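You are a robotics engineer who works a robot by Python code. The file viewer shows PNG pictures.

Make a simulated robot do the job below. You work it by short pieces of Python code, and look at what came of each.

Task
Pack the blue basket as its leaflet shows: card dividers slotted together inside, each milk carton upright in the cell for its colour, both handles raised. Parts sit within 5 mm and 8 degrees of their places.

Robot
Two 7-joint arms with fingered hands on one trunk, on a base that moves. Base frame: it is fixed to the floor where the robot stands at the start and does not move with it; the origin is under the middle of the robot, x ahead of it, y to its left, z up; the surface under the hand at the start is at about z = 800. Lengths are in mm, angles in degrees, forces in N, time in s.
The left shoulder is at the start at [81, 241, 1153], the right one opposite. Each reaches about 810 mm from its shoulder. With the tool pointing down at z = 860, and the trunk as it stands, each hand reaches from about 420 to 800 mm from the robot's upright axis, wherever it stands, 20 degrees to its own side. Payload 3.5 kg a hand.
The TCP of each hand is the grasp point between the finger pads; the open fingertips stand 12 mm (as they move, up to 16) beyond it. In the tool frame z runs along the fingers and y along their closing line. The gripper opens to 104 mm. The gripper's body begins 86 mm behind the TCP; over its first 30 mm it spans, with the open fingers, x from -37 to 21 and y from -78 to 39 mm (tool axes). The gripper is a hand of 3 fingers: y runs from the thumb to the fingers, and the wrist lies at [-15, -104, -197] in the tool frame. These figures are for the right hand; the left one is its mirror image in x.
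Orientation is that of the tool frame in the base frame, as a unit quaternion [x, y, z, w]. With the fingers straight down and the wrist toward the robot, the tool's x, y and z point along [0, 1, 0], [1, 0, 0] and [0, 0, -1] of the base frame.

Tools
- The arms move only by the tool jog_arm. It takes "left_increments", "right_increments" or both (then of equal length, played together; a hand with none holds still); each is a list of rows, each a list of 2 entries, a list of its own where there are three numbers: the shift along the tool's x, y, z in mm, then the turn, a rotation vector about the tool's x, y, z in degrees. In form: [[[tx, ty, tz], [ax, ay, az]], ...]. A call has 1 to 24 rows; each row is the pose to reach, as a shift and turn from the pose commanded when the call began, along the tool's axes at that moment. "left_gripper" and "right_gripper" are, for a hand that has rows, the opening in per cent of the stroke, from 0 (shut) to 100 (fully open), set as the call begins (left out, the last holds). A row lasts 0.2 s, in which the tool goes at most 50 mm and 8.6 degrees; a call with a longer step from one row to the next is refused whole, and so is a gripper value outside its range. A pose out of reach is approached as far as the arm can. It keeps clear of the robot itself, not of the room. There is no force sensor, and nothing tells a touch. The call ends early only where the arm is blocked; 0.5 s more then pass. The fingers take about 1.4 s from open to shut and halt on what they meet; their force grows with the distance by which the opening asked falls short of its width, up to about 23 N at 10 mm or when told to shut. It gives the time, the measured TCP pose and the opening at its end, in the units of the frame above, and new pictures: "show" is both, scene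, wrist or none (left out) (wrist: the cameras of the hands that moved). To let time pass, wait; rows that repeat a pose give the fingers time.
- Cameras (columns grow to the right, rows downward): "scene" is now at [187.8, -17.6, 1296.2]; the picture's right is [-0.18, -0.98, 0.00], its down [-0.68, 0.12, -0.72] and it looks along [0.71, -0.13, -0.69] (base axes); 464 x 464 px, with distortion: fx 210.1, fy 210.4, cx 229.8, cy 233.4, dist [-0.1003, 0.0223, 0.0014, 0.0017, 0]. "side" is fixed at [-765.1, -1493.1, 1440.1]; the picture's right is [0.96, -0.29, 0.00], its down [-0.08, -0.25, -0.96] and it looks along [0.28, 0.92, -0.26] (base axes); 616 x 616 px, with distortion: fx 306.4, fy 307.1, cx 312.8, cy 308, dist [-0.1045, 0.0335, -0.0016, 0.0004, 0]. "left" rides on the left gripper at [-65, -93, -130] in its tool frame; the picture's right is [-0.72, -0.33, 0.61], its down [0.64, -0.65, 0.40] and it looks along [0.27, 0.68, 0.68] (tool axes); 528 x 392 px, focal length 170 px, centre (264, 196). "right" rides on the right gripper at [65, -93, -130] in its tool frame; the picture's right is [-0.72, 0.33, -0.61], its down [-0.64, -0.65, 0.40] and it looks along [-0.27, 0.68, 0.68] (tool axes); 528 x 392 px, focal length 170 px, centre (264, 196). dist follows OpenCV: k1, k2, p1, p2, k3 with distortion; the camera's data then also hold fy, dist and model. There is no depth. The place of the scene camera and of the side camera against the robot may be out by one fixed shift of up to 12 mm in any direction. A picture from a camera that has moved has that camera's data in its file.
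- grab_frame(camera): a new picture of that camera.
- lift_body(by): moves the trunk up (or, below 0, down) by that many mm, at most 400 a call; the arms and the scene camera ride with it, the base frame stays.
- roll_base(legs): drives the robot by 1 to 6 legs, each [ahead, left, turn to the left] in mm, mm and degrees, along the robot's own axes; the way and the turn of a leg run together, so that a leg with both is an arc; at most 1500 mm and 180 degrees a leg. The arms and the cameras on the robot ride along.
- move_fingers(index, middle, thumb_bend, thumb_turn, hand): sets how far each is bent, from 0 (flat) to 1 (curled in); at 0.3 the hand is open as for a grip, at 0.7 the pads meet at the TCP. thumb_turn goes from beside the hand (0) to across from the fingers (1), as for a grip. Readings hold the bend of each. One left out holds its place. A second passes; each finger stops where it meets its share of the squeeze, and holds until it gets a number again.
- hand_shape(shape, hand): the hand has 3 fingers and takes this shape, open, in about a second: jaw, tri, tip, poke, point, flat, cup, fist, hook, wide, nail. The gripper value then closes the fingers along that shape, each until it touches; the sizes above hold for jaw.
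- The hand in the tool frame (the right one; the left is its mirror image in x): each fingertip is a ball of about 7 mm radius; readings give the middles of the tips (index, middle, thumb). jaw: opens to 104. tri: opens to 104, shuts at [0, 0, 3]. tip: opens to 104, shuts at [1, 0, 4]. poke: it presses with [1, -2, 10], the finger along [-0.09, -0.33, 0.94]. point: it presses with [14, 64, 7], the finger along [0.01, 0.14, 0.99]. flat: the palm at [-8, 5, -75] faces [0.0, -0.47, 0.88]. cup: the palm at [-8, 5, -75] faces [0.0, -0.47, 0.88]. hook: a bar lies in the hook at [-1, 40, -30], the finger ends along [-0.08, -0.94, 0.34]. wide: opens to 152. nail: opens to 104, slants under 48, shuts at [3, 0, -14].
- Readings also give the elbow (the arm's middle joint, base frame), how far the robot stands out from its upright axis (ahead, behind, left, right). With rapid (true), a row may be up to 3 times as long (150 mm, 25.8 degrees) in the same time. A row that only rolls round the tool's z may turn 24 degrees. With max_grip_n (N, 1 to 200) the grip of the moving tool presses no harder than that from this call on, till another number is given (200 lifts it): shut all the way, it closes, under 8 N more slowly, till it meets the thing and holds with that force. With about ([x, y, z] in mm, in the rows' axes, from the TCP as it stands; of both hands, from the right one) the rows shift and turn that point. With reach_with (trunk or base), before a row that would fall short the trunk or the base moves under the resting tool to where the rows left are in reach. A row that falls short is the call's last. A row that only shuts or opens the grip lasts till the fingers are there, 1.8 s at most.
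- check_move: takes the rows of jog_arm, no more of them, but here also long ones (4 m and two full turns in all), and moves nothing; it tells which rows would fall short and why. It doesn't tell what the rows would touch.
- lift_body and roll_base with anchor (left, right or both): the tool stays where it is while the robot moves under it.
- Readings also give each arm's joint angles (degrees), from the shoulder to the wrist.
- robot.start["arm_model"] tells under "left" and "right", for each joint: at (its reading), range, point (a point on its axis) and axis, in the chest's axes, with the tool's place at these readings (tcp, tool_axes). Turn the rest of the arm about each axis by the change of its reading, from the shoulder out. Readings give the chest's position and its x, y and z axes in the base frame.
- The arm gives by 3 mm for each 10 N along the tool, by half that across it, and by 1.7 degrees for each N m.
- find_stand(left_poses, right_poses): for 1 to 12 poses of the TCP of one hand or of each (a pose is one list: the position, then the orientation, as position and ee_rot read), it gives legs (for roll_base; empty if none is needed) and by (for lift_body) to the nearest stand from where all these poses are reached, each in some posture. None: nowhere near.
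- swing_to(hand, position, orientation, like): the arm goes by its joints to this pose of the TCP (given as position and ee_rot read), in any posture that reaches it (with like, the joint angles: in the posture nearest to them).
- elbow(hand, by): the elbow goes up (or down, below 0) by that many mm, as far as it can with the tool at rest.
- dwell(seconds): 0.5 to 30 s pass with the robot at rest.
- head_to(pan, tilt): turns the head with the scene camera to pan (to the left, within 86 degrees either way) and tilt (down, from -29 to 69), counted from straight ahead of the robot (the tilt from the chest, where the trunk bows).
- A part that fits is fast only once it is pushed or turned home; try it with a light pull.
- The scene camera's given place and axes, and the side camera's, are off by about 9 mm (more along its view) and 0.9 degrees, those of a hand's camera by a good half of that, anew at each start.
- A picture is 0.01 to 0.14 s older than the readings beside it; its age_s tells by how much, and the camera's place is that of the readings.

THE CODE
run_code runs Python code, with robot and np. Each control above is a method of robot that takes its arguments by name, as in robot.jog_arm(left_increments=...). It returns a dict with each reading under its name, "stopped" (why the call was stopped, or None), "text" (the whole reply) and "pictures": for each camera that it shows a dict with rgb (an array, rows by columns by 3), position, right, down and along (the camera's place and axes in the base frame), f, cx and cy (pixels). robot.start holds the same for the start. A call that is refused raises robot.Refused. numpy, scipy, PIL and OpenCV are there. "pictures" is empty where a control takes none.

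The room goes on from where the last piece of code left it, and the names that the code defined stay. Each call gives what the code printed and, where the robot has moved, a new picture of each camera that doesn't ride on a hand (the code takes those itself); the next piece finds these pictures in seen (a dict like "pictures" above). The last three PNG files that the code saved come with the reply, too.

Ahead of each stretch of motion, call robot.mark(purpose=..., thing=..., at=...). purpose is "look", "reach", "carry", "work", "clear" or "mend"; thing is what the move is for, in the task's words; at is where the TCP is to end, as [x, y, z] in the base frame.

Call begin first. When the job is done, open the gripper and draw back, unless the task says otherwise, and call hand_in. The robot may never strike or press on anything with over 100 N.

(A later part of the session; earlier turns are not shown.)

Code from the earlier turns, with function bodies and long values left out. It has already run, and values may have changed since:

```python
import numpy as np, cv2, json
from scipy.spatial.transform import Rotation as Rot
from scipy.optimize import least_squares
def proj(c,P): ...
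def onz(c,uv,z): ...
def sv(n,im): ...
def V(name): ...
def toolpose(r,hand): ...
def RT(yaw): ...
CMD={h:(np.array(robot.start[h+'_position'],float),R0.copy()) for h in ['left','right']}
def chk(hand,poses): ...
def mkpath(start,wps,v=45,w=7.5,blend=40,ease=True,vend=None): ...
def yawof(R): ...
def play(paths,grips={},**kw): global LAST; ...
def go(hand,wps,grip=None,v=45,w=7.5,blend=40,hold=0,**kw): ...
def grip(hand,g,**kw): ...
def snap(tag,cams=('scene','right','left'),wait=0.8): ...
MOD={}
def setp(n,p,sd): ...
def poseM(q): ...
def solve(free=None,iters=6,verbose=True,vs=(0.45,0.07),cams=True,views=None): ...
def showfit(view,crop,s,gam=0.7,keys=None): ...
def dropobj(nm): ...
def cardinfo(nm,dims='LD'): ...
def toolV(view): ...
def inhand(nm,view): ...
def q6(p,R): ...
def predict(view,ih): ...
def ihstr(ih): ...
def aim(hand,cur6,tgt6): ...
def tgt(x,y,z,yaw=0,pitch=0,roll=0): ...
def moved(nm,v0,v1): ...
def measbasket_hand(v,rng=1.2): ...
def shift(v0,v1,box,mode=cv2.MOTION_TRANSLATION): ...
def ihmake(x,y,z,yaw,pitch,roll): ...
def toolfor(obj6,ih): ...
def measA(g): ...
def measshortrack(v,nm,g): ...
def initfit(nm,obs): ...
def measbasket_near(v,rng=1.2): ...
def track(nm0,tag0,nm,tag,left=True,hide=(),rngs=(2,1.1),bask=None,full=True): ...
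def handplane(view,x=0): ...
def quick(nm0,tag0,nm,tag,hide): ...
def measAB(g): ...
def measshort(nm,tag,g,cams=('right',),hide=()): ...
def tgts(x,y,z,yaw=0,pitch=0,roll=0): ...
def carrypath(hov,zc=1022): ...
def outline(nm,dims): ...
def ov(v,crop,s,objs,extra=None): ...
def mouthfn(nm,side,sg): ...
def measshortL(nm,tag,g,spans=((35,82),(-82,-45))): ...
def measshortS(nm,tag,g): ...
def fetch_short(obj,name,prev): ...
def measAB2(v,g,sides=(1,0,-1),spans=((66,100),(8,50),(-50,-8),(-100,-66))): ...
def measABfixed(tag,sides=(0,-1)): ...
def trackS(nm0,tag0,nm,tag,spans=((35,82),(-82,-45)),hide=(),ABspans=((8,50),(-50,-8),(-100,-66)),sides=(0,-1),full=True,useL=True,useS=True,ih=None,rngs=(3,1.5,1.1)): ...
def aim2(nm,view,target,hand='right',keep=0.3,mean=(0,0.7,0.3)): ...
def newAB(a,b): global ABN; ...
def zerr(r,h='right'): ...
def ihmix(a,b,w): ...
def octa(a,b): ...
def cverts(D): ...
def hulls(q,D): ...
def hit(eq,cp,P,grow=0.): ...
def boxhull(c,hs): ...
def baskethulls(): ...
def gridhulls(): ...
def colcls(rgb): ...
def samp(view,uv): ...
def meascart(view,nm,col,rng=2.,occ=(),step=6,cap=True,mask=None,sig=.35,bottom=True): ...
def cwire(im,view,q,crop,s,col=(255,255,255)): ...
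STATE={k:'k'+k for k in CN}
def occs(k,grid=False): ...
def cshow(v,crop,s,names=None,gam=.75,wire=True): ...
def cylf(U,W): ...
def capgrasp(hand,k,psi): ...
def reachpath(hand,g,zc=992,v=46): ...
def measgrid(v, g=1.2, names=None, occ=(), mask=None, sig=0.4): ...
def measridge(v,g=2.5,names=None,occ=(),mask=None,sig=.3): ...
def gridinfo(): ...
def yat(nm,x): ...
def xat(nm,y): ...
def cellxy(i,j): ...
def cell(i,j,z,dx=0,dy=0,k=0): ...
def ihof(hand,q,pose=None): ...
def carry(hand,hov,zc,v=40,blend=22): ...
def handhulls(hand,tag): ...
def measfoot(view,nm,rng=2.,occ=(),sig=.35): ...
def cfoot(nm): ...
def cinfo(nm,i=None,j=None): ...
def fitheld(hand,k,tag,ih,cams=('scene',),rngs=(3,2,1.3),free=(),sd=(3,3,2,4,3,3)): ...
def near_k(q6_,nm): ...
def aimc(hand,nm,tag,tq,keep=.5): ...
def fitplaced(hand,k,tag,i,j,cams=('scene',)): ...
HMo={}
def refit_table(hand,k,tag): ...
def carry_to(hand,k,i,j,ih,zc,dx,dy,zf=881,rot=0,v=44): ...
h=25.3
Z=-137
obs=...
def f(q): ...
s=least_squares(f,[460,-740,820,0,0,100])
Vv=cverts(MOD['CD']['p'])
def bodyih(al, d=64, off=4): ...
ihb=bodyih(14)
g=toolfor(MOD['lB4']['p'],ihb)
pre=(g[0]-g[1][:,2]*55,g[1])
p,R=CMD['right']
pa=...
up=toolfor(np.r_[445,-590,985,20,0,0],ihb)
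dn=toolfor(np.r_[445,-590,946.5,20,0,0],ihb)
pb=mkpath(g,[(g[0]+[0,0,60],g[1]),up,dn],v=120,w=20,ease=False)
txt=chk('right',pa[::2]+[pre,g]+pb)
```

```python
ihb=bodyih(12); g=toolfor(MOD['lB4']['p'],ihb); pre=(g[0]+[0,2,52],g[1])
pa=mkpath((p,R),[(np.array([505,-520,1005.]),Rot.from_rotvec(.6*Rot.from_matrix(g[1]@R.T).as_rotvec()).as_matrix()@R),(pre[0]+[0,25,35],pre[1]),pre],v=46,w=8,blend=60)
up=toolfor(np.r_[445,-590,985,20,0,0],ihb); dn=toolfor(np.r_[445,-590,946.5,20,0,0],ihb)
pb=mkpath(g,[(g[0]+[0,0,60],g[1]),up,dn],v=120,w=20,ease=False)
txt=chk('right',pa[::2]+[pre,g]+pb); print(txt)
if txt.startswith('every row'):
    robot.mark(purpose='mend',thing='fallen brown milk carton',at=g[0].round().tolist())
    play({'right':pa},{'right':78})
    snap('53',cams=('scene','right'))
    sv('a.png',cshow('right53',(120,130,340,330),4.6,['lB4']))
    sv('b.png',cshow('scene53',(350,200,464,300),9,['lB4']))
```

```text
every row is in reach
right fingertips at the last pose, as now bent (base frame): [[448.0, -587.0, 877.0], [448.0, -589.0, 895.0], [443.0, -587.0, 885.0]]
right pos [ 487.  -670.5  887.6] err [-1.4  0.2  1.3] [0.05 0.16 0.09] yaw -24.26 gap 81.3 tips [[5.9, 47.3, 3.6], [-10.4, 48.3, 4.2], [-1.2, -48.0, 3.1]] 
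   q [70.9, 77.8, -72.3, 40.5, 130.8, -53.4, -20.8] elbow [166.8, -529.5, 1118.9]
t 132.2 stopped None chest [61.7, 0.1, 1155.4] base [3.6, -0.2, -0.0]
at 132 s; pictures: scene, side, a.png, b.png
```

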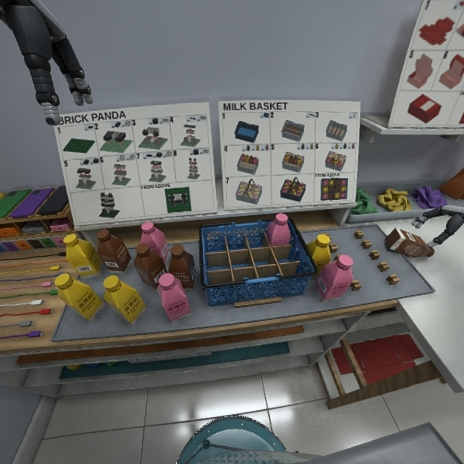

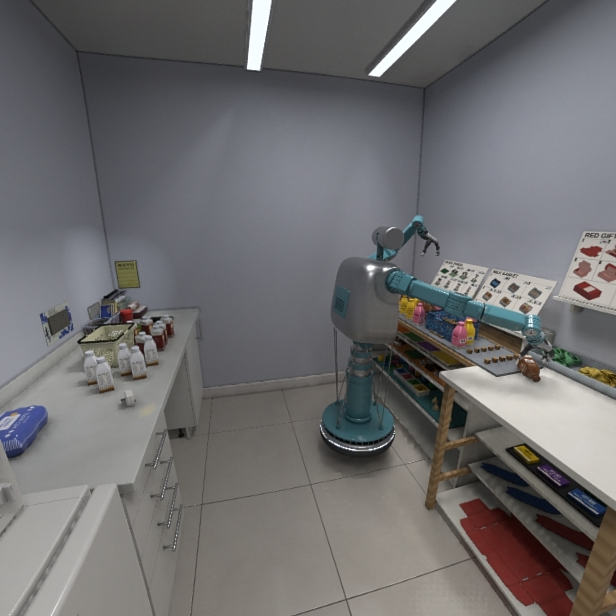

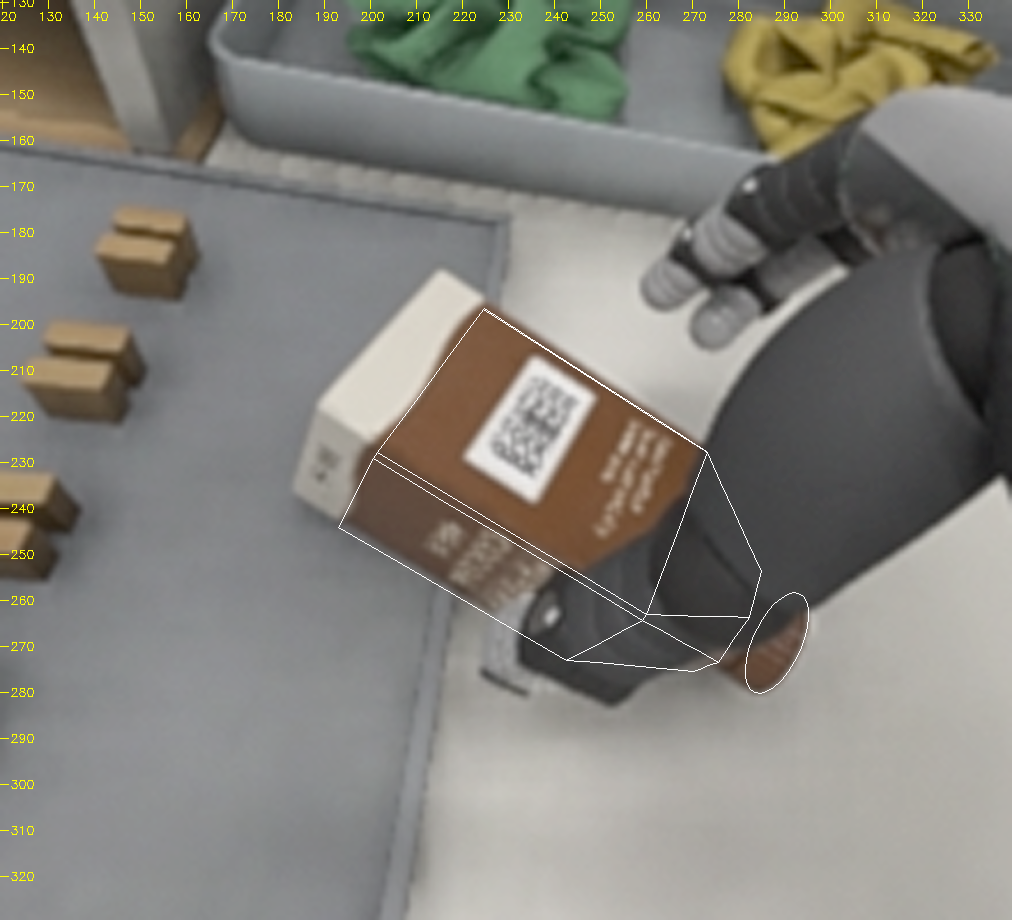

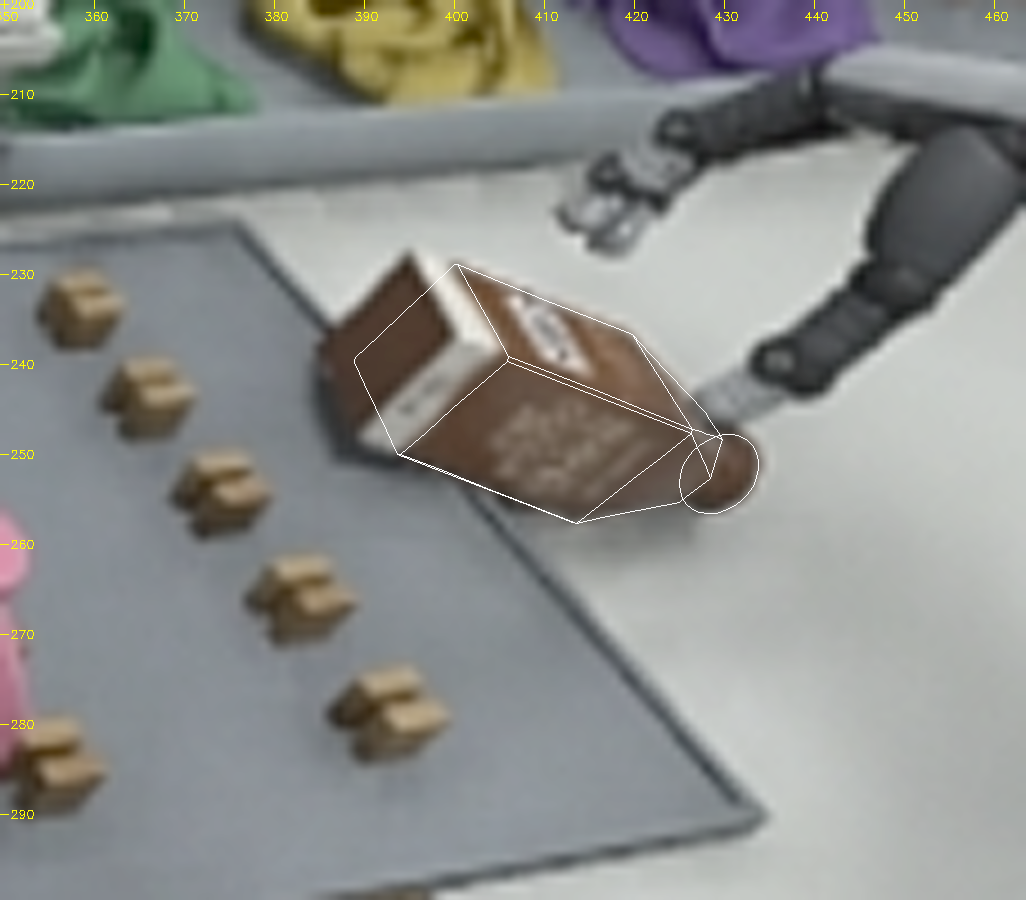

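```python
go('right',[(g[0]+[0.8,0,-0.5],g[1])],v=16)
r=grip('right',30)
if r['right_finger_gap']>44:
    ihl=ihof('right',MOD['lB4']['p'],toolpose(r,'right'))
    up=toolfor(np.r_[445,-590,992,20,0,0],ihl); hv=toolfor(np.r_[445,-590,956,20,0,0],ihl)
    p,R=CMD['right']
    pb=mkpath((p,R),[(p+[0,12,62],R),up,hv],v=36,w=7.5,blend=25)
    robot.mark(purpose='mend',thing='fallen brown milk carton',at=(hv[0]-[0,0,10]).round().tolist())
    play({'right':pb})
    snap('54',cams=('scene','right','side'))
    setp('h54',predict('right54',ihl),[4,4,4,6,6,6])
    sv('a.png',cshow('right54',(120,130,340,330),4.6,['h54']))
    sv('b.png',cshow('scene54',(350,200,464,300),9,['h54']))
    sv('c.png',cshow('side54',(470,315,560,395),10,['h54']))
```

```text
right pos [ 487.5 -672.4  833.8] err [-1.7  0.3 -0. ] [0.05 0.16 0.09] yaw -24.26 gap 81.3 tips [[5.9, 47.3, 3.6], [-10.4, 48.3, 4.2], [-1.2, -48.0, 3.1]] 
   q [63.8, 70.3, -69.1, 28.8, 137.1, -53.0, -30.3] elbow [191.5, -514.9, 1083.0]
t 133.6 stopped None chest [61.8, -0.0, 1155.4] base [3.6, -0.2, -0.0]
right pos [ 487.3 -672.5  833.6] err [-1.9  0.2 -0.2] [0.02 0.41 0.15] yaw -24.22 gap 43.7 tips [[6.4, 30.1, 3.9], [-10.8, 29.8, 4.0], [0.4, -30.9, 3.7]] 
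   q [63.9, 70.4, -69.2, 28.9, 137.0, -52.9, -30.2] elbow [190.0, -516.1, 1085.9]
t 135.1 stopped None chest [61.9, -0.1, 1155.4] base [3.6, -0.2, -0.0]
at 135 s; pictures: scene, side
```

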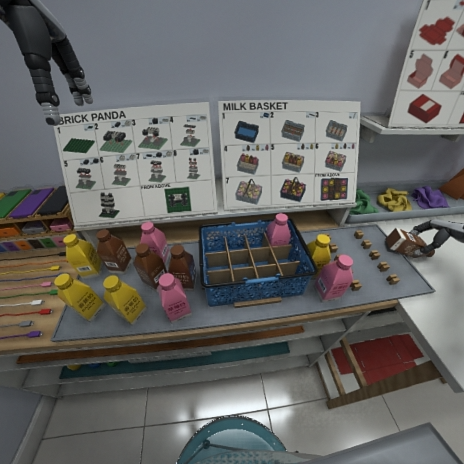

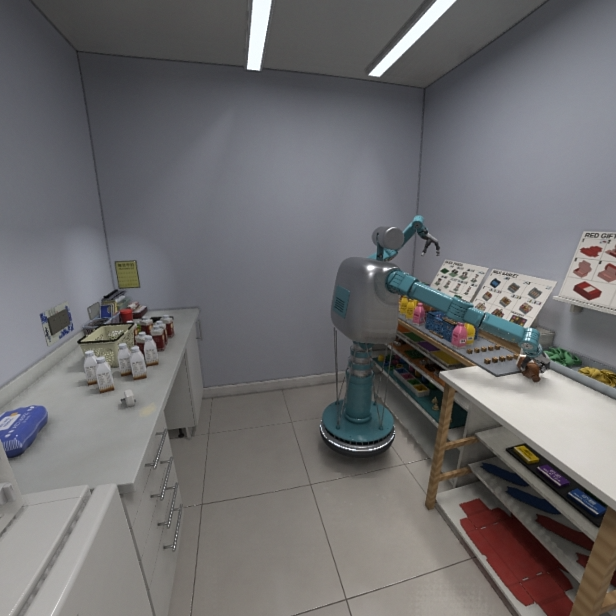

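```python
snap('54a',cams=('right',))
sv('d.png',cshow('right54a',(120,130,340,330),4.6,['lB4']))
ihl=ihof('right',MOD['lB4']['p'],toolpose(r,'right'))
up=toolfor(np.r_[445,-590,992,20,0,0],ihl); hv=toolfor(np.r_[445,-590,956,20,0,0],ihl)
p,R=CMD['right']
pb=mkpath((p,R),[(p+[0,12,62],R),up,hv],v=36,w=7.5,blend=25)
robot.mark(purpose='mend',thing='fallen brown milk carton',at=(hv[0]-[0,0,10]).round().tolist())
play({'right':pb})
snap('54',cams=('scene','right','side'))
setp('h54',predict('right54',ihl),[4,4,4,6,6,6])
sv('a.png',cshow('right54',(120,130,340,330),4.6,['h54']))
sv('b.png',cshow('scene54',(350,200,464,300),9,['h54']))
sv('c.png',cshow('side54',(470,315,560,395),10,['h54']))
```

```text
right pos [ 443.8 -585.3  894.1] err [0.9 2.  0.8] [-0.09  0.1   0.1 ] yaw 19.70 gap 41.7 tips [[6.4, 30.1, 3.9], [-10.9, 28.9, 3.5], [1.3, -31.0, 3.3]] 
   q [52.1, 91.2, -87.7, 118.1, -30.9, -67.6, 45.8] elbow [96.4, -541.0, 1137.8]
t 139.6 stopped None chest [61.9, -0.2, 1155.4] base [3.6, -0.2, -0.0]
at 140 s; pictures: scene, side, a.png, b.png, c.png
```

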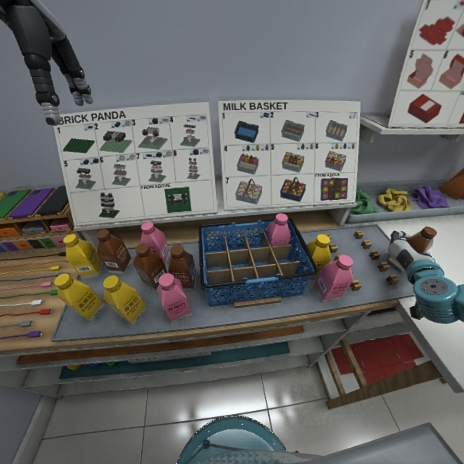

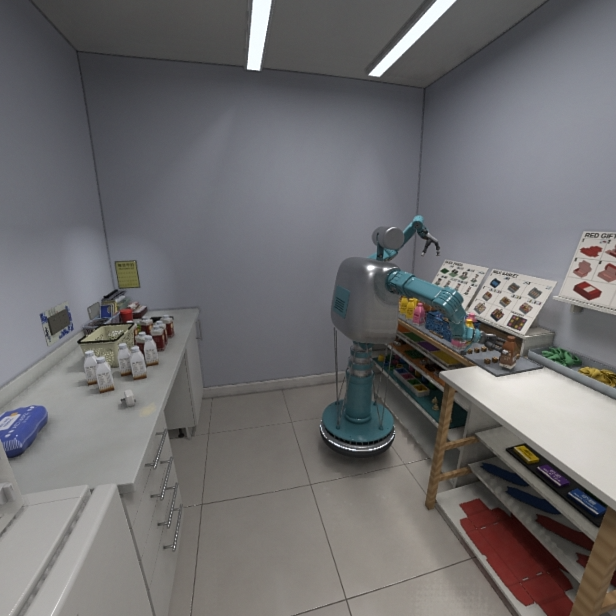

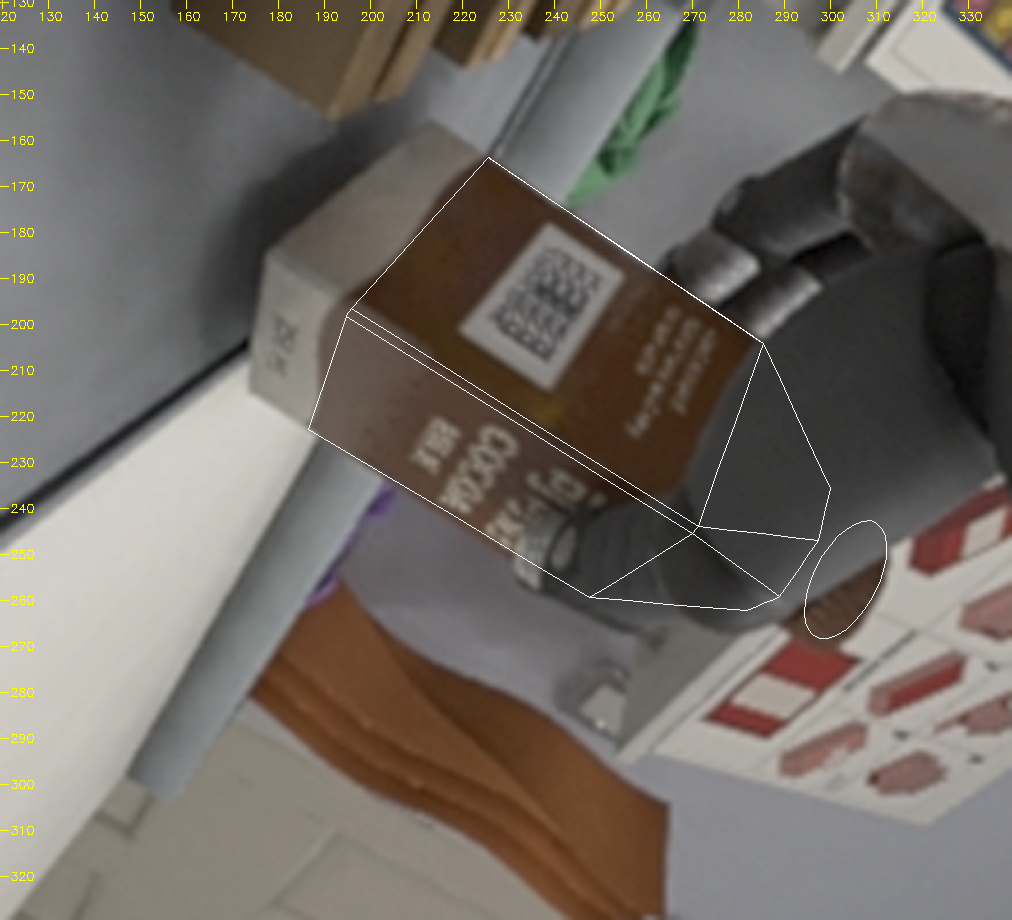

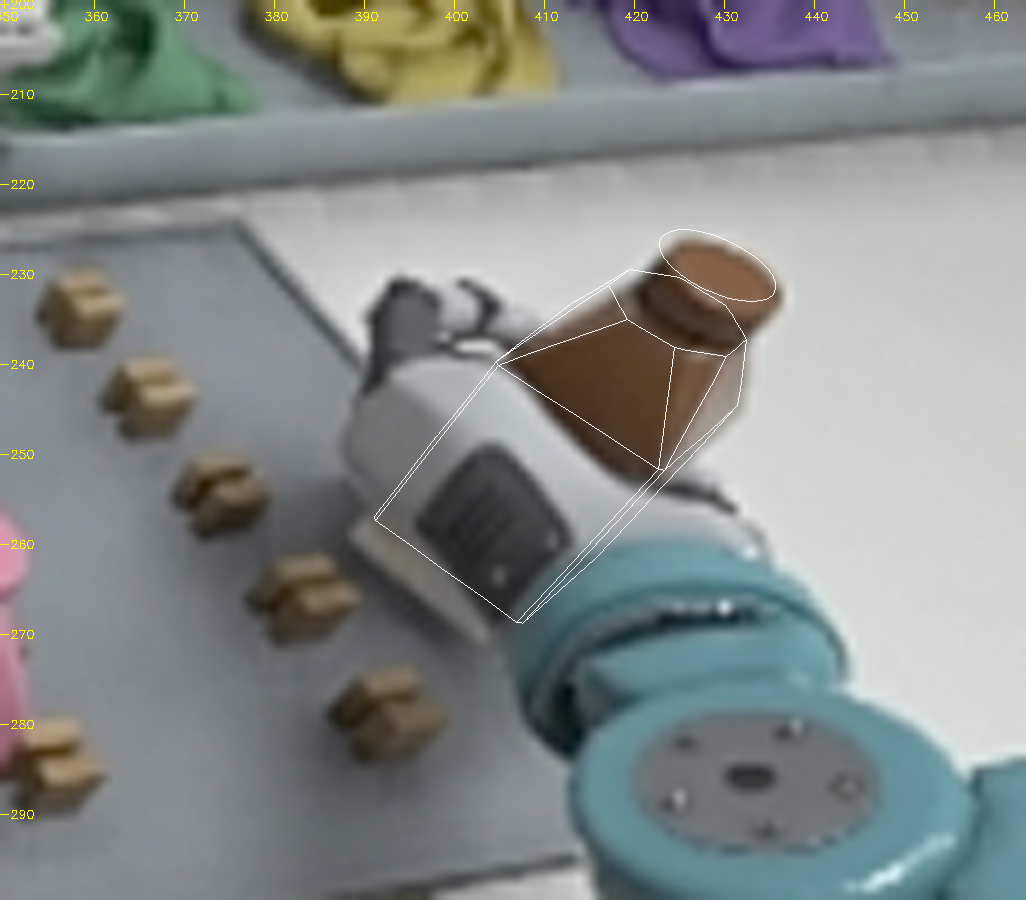

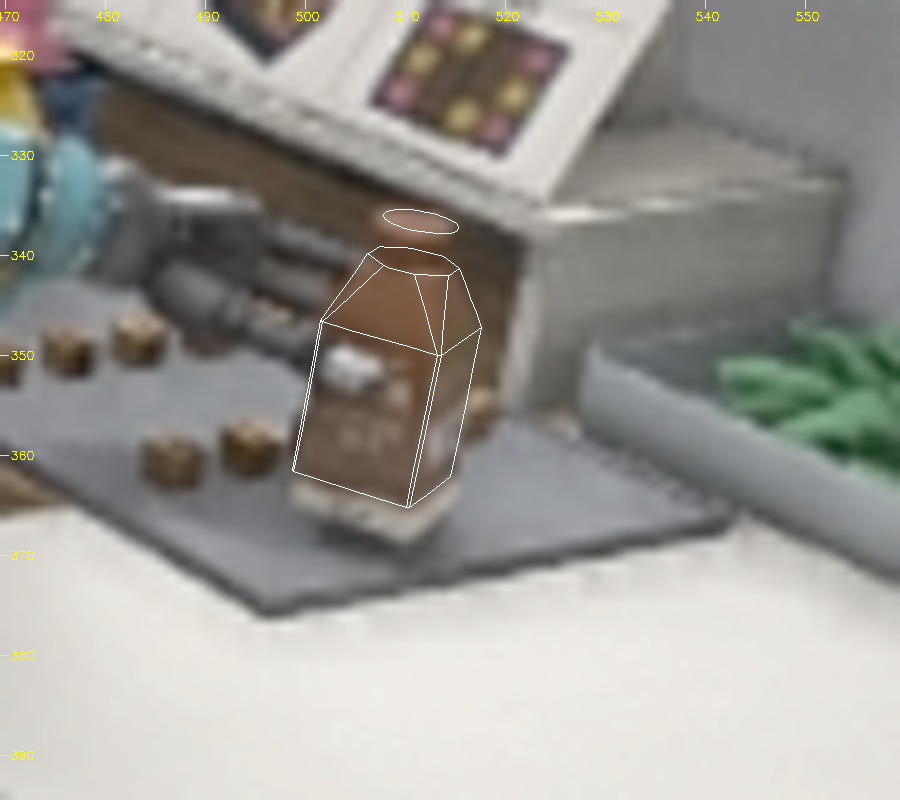

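```python
for g_ in (3,2,1.3):
    meascart('right54','h54','B',g_,(),step=4,mask=HMo['right'])
    for v in ['scene54','side54']: meascart(v,'h54','B',g_*.7,handhulls('right','54'),step=5,bottom=False)
    solve(free=['h54'],cams=False,verbose=0)
print(MOD['h54']['p'].round(1),MOD['h54']['post'].round(1))
q=MOD['h54']['p'].copy(); q[2]=946.6; q[4:]=0
t=aim2('h54','right54',q,keep=1.0); print(t[0]-CMD['right'][0])
r=go('right',[t],v=4,w=1.5)
r=grip('right',76)
snap('55',cams=('scene','right','side'))
dropobj('kB4'); setp('kB4',np.r_[q[:2],946.2,q[3],0,0],[4,4,.5,5,.03,.03]); STATE['B4']='kB4'
for g_ in (3,2,1.3):
    meascart('right55','kB4','B',g_,(),step=4,mask=HMo['right'])
    for v in ['scene55']: meascart(v,'kB4','B',g_*.7,handhulls('right','55'),step=5,bottom=False)
    solve(free=['kB4'],cams=False,verbose=0)
print(MOD['kB4']['p'].round(1),MOD['kB4']['post'].round(1))
sv('a.png',cshow('right55',(120,130,340,330),4.6,['kB4']))
sv('b.png',cshow('scene55',(350,200,464,300),9,['kB4']))
```

```text
[ 440.5 -587.6  958.1   17.    -1.9   -1.3] [0.4 0.4 0.2 1.4 0.4 0.4]
[ -2.41790246   0.7824475  -11.45642794]
right pos [ 439.7 -586.   882.9] err [-0.8  0.6  1.1] [ 0.22 -0.23 -0.05] yaw 19.62 gap 41.7 tips [[6.4, 30.1, 3.9], [-10.9, 28.9, 3.5], [0.5, -30.9, 3.3]] 
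   q [51.4, 90.7, -87.9, 117.5, -29.8, -66.7, 45.7] elbow [98.8, -540.3, 1134.5]
t 140.9 stopped None chest [62.0, -0.2, 1155.4] base [3.6, -0.2, -0.0]
right pos [ 438.7 -586.2  881.7] err [-1.8  0.4 -0.1] [ 0.22 -0.23 -0.05] yaw 19.62 gap 81.8 tips [[5.5, 45.2, 4.9], [-10.2, 46.2, 3.6], [-0.3, -48.6, 2.9]] 
   q [51.4, 90.6, -88.0, 117.3, -29.9, -66.6, 45.8] elbow [98.8, -540.3, 1134.5]
t 142.3 stopped None chest [61.8, -0.0, 1155.4] base [3.6, -0.2, -0.0]
[ 440.2 -589.2  946.1   16.     0.     0. ] [0.3 0.2 0.2 0.8 0.  0. ]
at 142 s; pictures: scene, side, a.png, b.png
```

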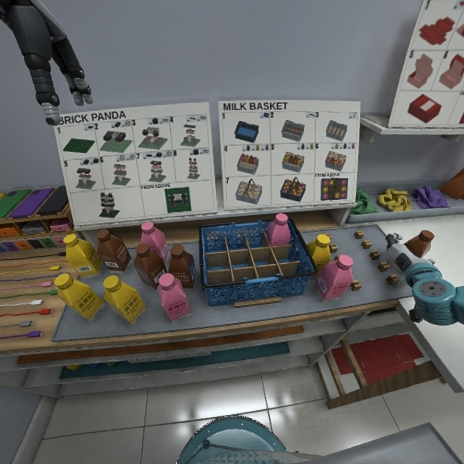

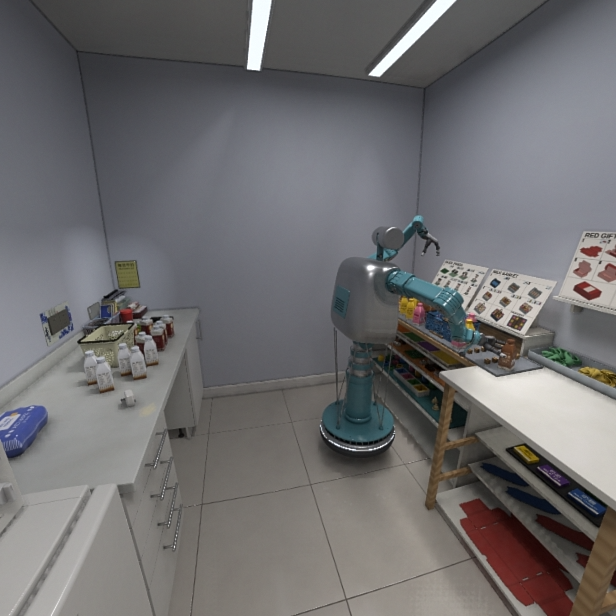

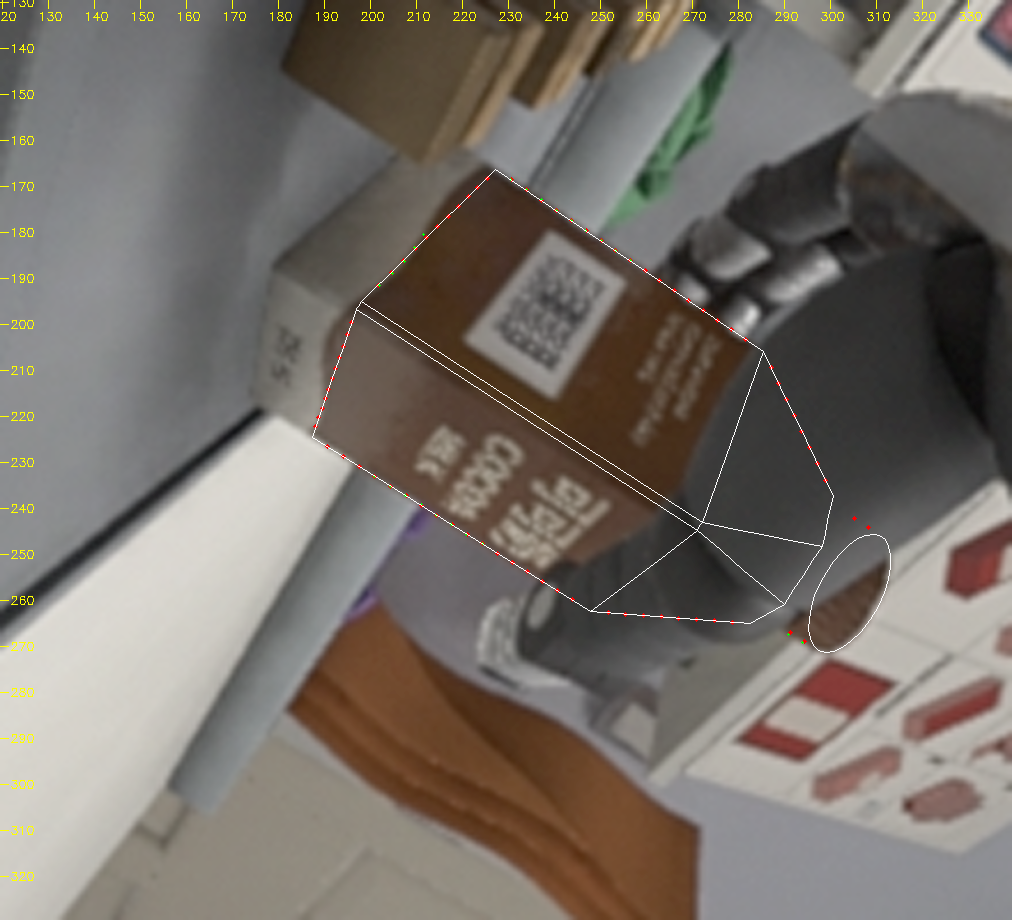

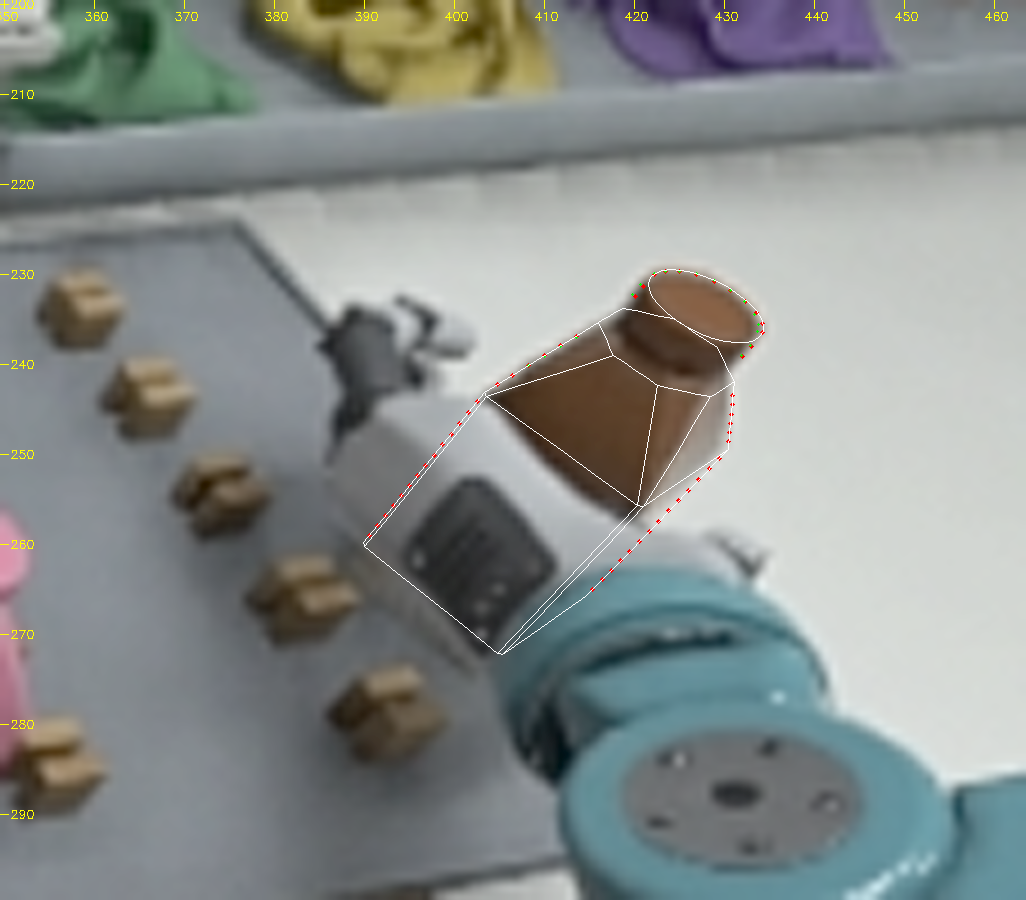

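```python
CAPX=-1.0
def capgrasp(hand,k,psi):
    q=MOD['k'+k]['p']; R=RT(psi); s=1 if hand=='right' else -1
    return q[:3]-R@np.array([CAPX*s,0.3,-5.3])+[0.6,-0.2*s,-0.3],R
g=capgrasp('right','B4',16)
p,R=CMD['right']
Rm=Rot.from_rotvec(.35*Rot.from_matrix(g[1]@R.T).as_rotvec()).as_matrix()@R
pa=mkpath((p,R),[(np.r_[p[:2],935],Rm),(g[0]+[0,0,8],g[1]),g],v=30,w=8,blend=15)
txt=chk('right',pa); print(txt)
if txt.startswith('every row'):
    robot.mark(purpose='reach',thing='brown milk carton',at=g[0].round().tolist())
    play({'right':pa[:8]})
    r=play({'right':pa[8:]},{'right':45})
    snap('56',cams=('scene','right'))
    ih=refit_table('right','B4','56'); print(ih[0])
    sv('a.png',cshow('right56',(150,150,340,330),5,['kB4']))
```

```text
every row is in reach
right fingertips at the last pose, as now bent (base frame): [[482.0, -569.0, 936.0], [487.0, -586.0, 937.0], [394.0, -601.0, 938.0]]
right pos [ 441.  -587.   943.7] err [0.7 0.7 0.9] [-0.22 -0.37  0.06] yaw 17.27 gap 82.3 tips [[5.5, 45.2, 4.9], [-10.7, 46.9, 3.6], [-0.3, -48.6, 2.9]] 
   q [55.8, 104.8, -60.2, 103.5, 86.4, -33.7, -17.2] elbow [51.6, -537.9, 1202.5]
t 144.4 stopped None chest [60.8, -1.1, 1157.8] base [3.6, -0.2, -0.0]
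right pos [ 439.8 -586.4  939.4] err [-0.4  2.1 -1.1] [ 0.    0.   -0.06] yaw 15.94 gap 45.2 tips [[5.6, 29.3, 3.8], [-11.5, 29.4, 2.4], [-0.1, -28.5, 2.9]] 
   q [59.6, 97.2, -58.9, 83.8, 117.5, -50.4, -37.9] elbow [83.6, -543.1, 1174.5]
t 145.6 stopped None chest [60.9, -1.0, 1157.9] base [3.6, -0.2, -0.0]
kB4 [ 440.6 -589.3  946.2   16.6    0.    -0. ]
[-1.66245533 -0.24647479 -4.82633394]
at 146 s; pictures: scene, side, a.png
```

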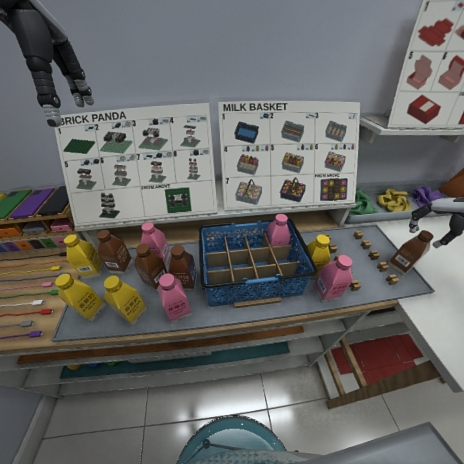

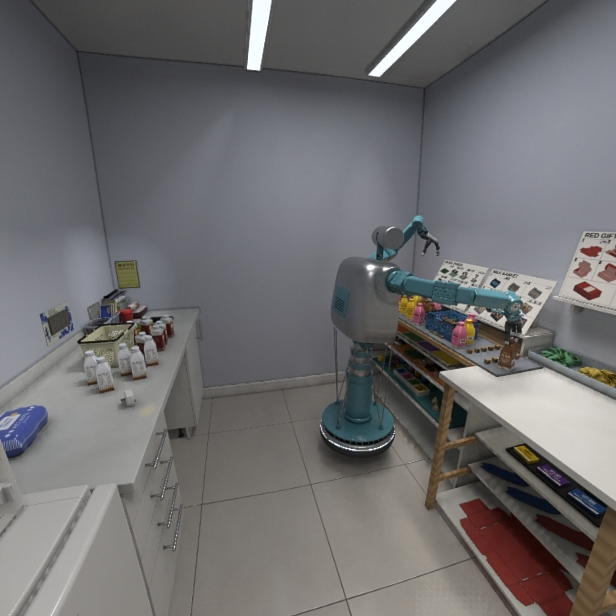

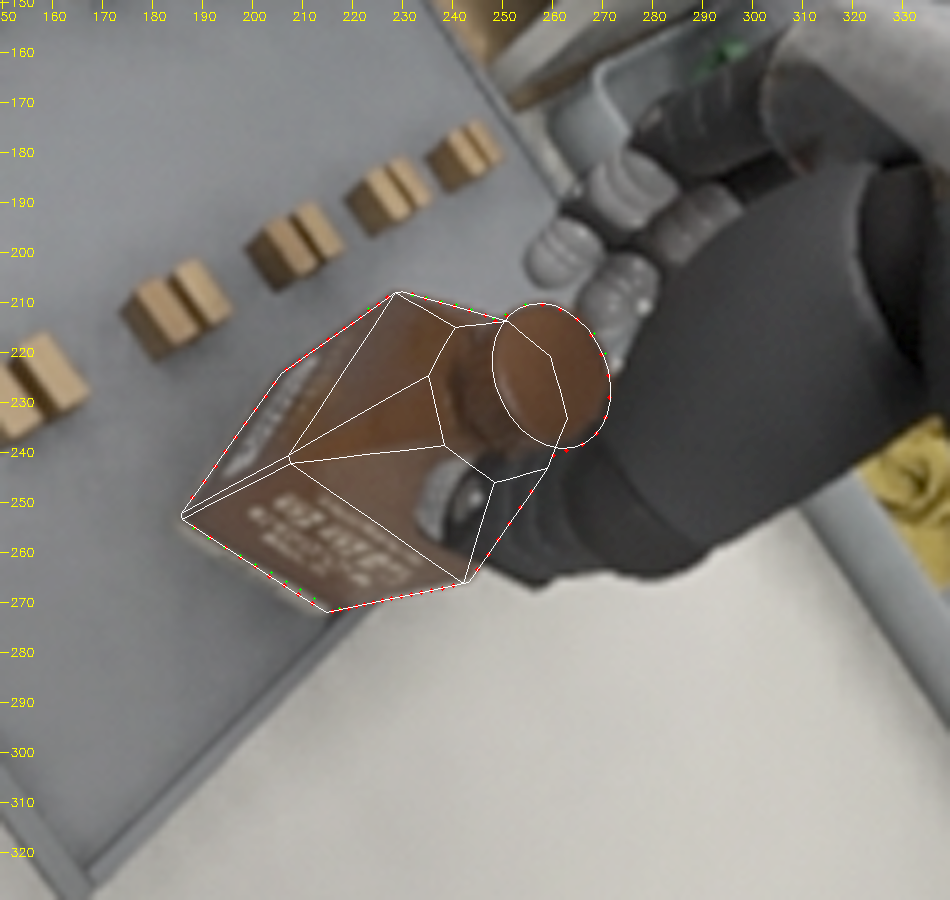

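```python
def closecap(hand,ih,pct=21):
    s=1 if hand=='right' else -1; p,R=CMD[hand]
    d=np.array([ih[0][0]-CAPX*s,(ih[0][1]-.3)*(abs(ih[0][1]-.3)>1.2),0.]); 
    if abs(d[0])<.4: d[0]=0
    t=(p+R@d,R)
    return play({hand:[t]*(3 if np.any(d) else 1)},{hand:pct})
def capinhand(hand,k,tag,ih):
    nm=fitheld(hand,k,tag,ih,cams=(),sd=(2,2,1,3,1.5,1.5)); i2=inhand(nm,hand+tag)
    print('in hand',i2[0].round(1),'turn',np.degrees(Rot.from_matrix(i2[1]@ih[1].T).as_rotvec()).round(1)); return i2
r=closecap('right',ih)
snap('57',cams=('right',),wait=1.0)
ih2=capinhand('right','B4','57',ih)
sv('a.png',cshow('right57',(150,150,340,330),5,['h57']))
```

```text
right pos [ 438.6 -589.5  940.7] err [-1.8 -0.4  0.2] [-0.16 -0.02 -0.06] yaw 15.94 gap 24.0 tips [[6.2, 17.9, 4.3], [-11.3, 18.2, 4.1], [-0.1, -21.6, 3.6]] 
   q [59.6, 97.1, -58.8, 83.4, 117.6, -50.6, -38.2] elbow [79.5, -541.4, 1173.1]
t 147.3 stopped None chest [60.9, -0.9, 1157.9] base [3.6, -0.2, -0.0]
in hand [-0.6  0.3 -5. ] turn [-0.   0.1 -2.8]
at 147 s; pictures: scene, side, a.png
```

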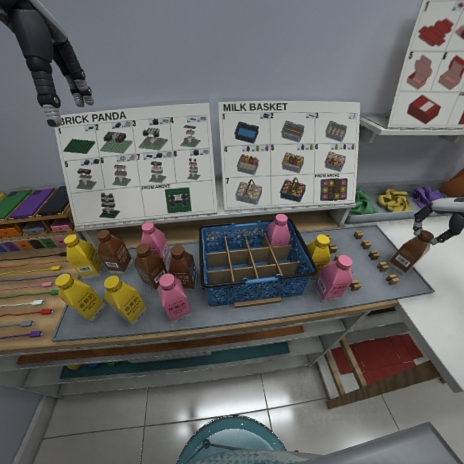

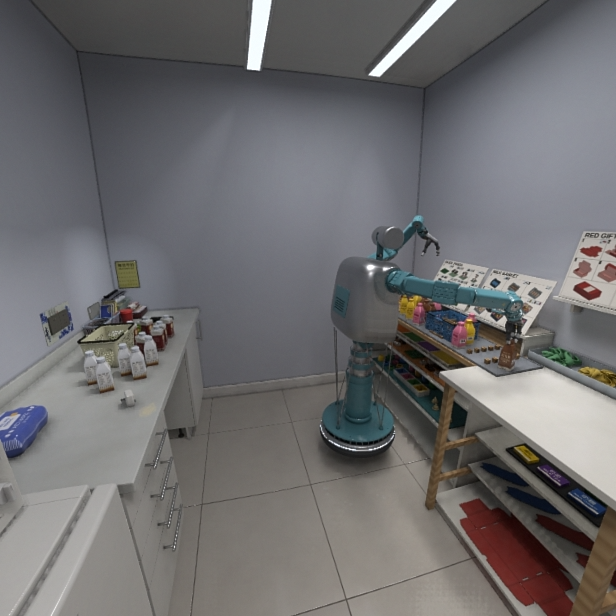

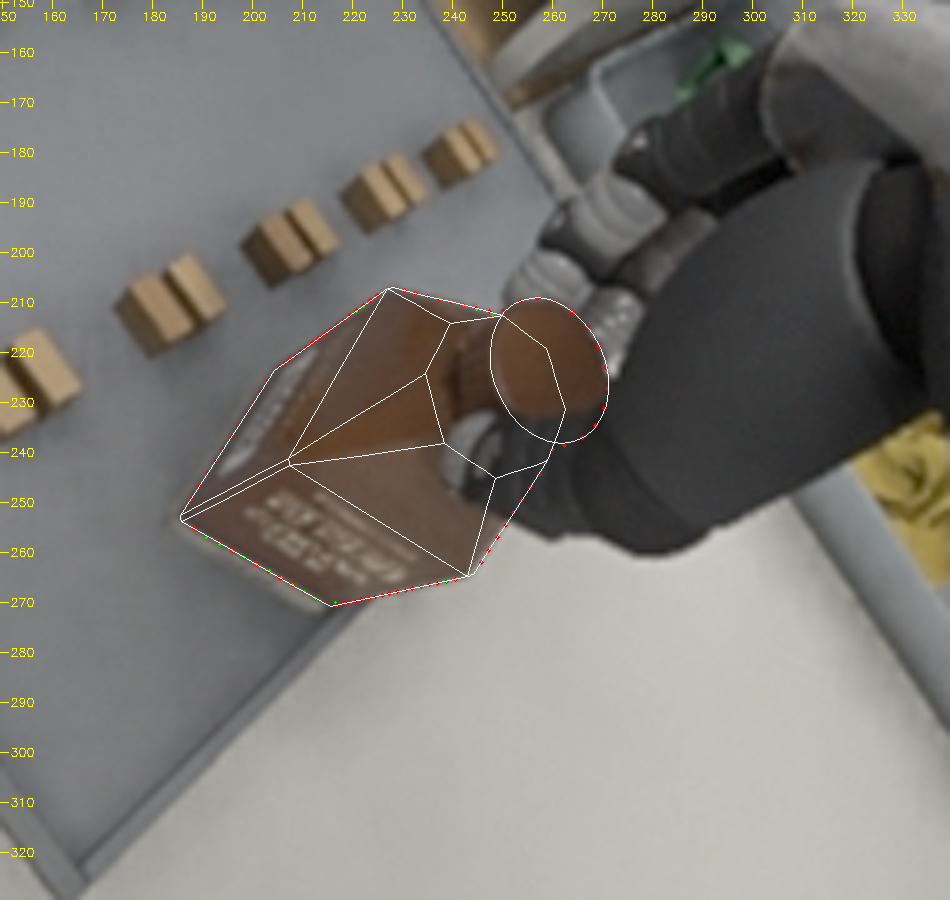

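```python
robot.mark(purpose='carry',thing='brown milk carton',at=[568,-168,947])
p,R=CMD['right']
r=go('right',[(p+[0,0,12],R)],v=8)
snap('58',cams=('right',),wait=2.0)
ih3=capinhand('right','B4','58',ih2)
sv('a.png',cshow('right58',(150,150,340,330),5,['h58']))
```

```text
right pos [ 440.  -590.1  951.3] err [-0.4 -1.  -1.2] [-0.02  0.16 -0.06] yaw 15.94 gap 24.6 tips [[6.8, 19.2, 3.5], [-11.2, 19.4, 4.0], [-0.1, -21.6, 3.6]] 
   q [60.2, 97.4, -57.3, 83.5, 116.7, -52.5, -37.2] elbow [76.2, -542.5, 1177.1]
t 148.2 stopped None chest [61.1, -1.4, 1157.8] base [3.6, -0.2, -0.0]
in hand [-0.4 -0.1 -4.8] turn [-0.2  0.5 -0.4]
at 148 s; pictures: scene, side, a.png
```

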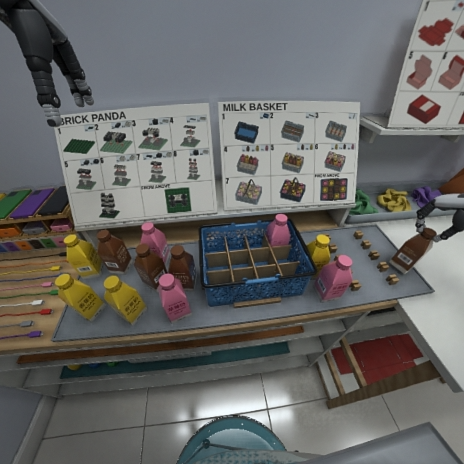

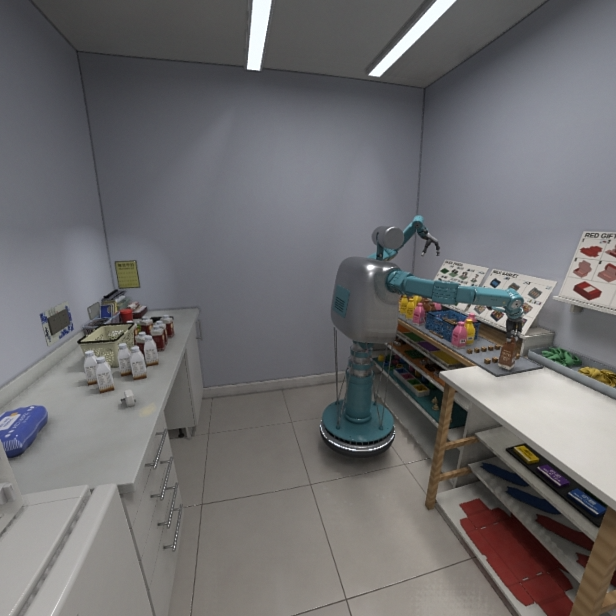

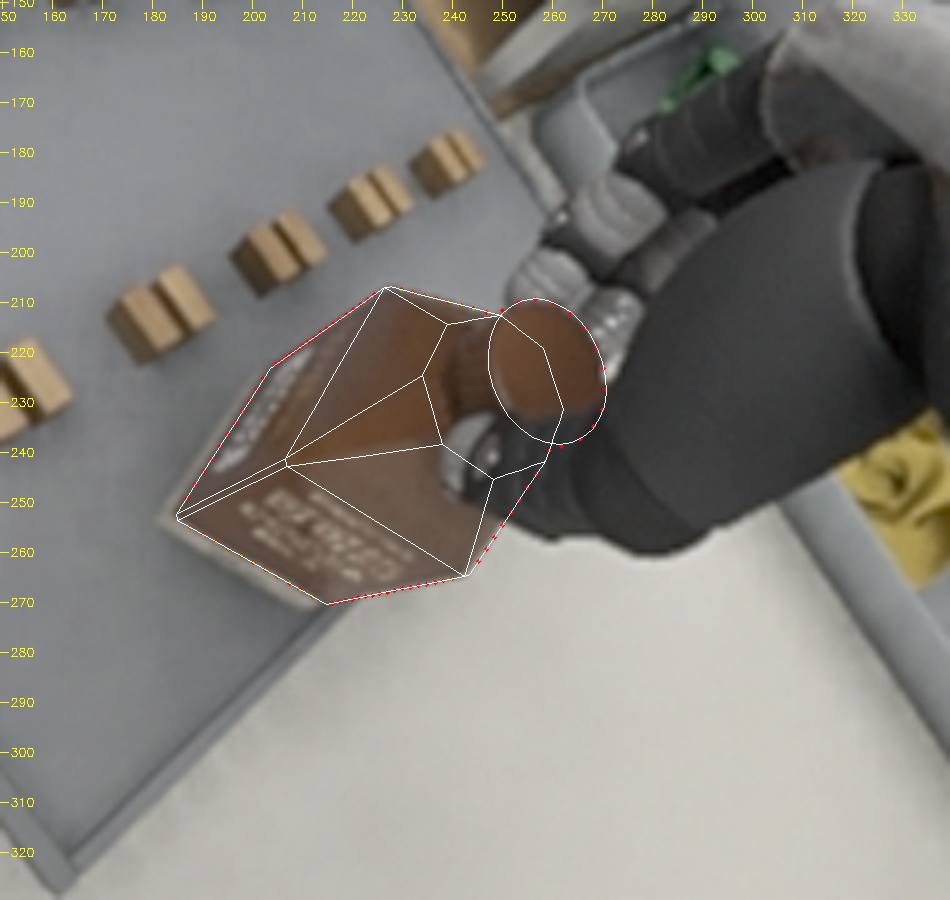

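```python
def colcls(rgb):
    r,g,b=np.moveaxis(rgb+1.,-1,0)
    return {'P':(r>1.2*g)&(b>0.97*g)&(r>b*1.0),'Y':(r>1.45*b)&(g>1.3*b)&(r<1.3*g),'B':(r>1.17*g)&(g>0.95*b)&(r>1.22*b)&(g<1.75*b)}
pa,hov=carry_to('right','B4',1,2,ih3,1106,-4,4,v=40)
print(hov[0],yawof(hov[1]))
play({'right':pa})
snap('59')
nm=fitheld('right','B4','59',ih3); cinfo(nm,1,2); print(inhand(nm,'right59')[0])
sv('a.png',showfit('right59',(140,150,320,310),5.5,keys=[nm]))
sv('b.png',showfit('scene59',(225,170,305,270),10,keys=[nm]))
sv('c.png',cshow('left59',(440,90,528,200),8,[nm]))
```

```text
[ 564.84576201 -163.47948606 1014.69048939] -5.938848804208092
right pos [ 565.2 -162.2 1014.5] err [ 0.4  1.3 -0.2] [-0.09  0.09 -0.06] yaw -6.00 gap 22.2 tips [[6.2, 18.0, 4.0], [-11.1, 18.2, 4.0], [-0.9, -18.1, 3.6]] 
   q [88.6, 35.9, -64.4, 106.8, 50.7, -98.0, 64.7] elbow [338.1, -398.7, 1117.3]
t 153.1 stopped None chest [61.0, -1.1, 1157.6] base [3.6, -0.2, -0.0]
h59 cap [  55.9  -20.8 1021.1] foot [ 55.7 -18.3 885.1] yaw 2.3 sd [1.91 2.52 1.88 1.93 2.48 1.21]
   foot-cell [-4.2 10.2] cap-cell [-4.   7.7] yaw 1.2
[ 1.73736308 -0.85841729 -5.18837021]
at 153 s; pictures: scene, side, a.png, b.png, c.png
```

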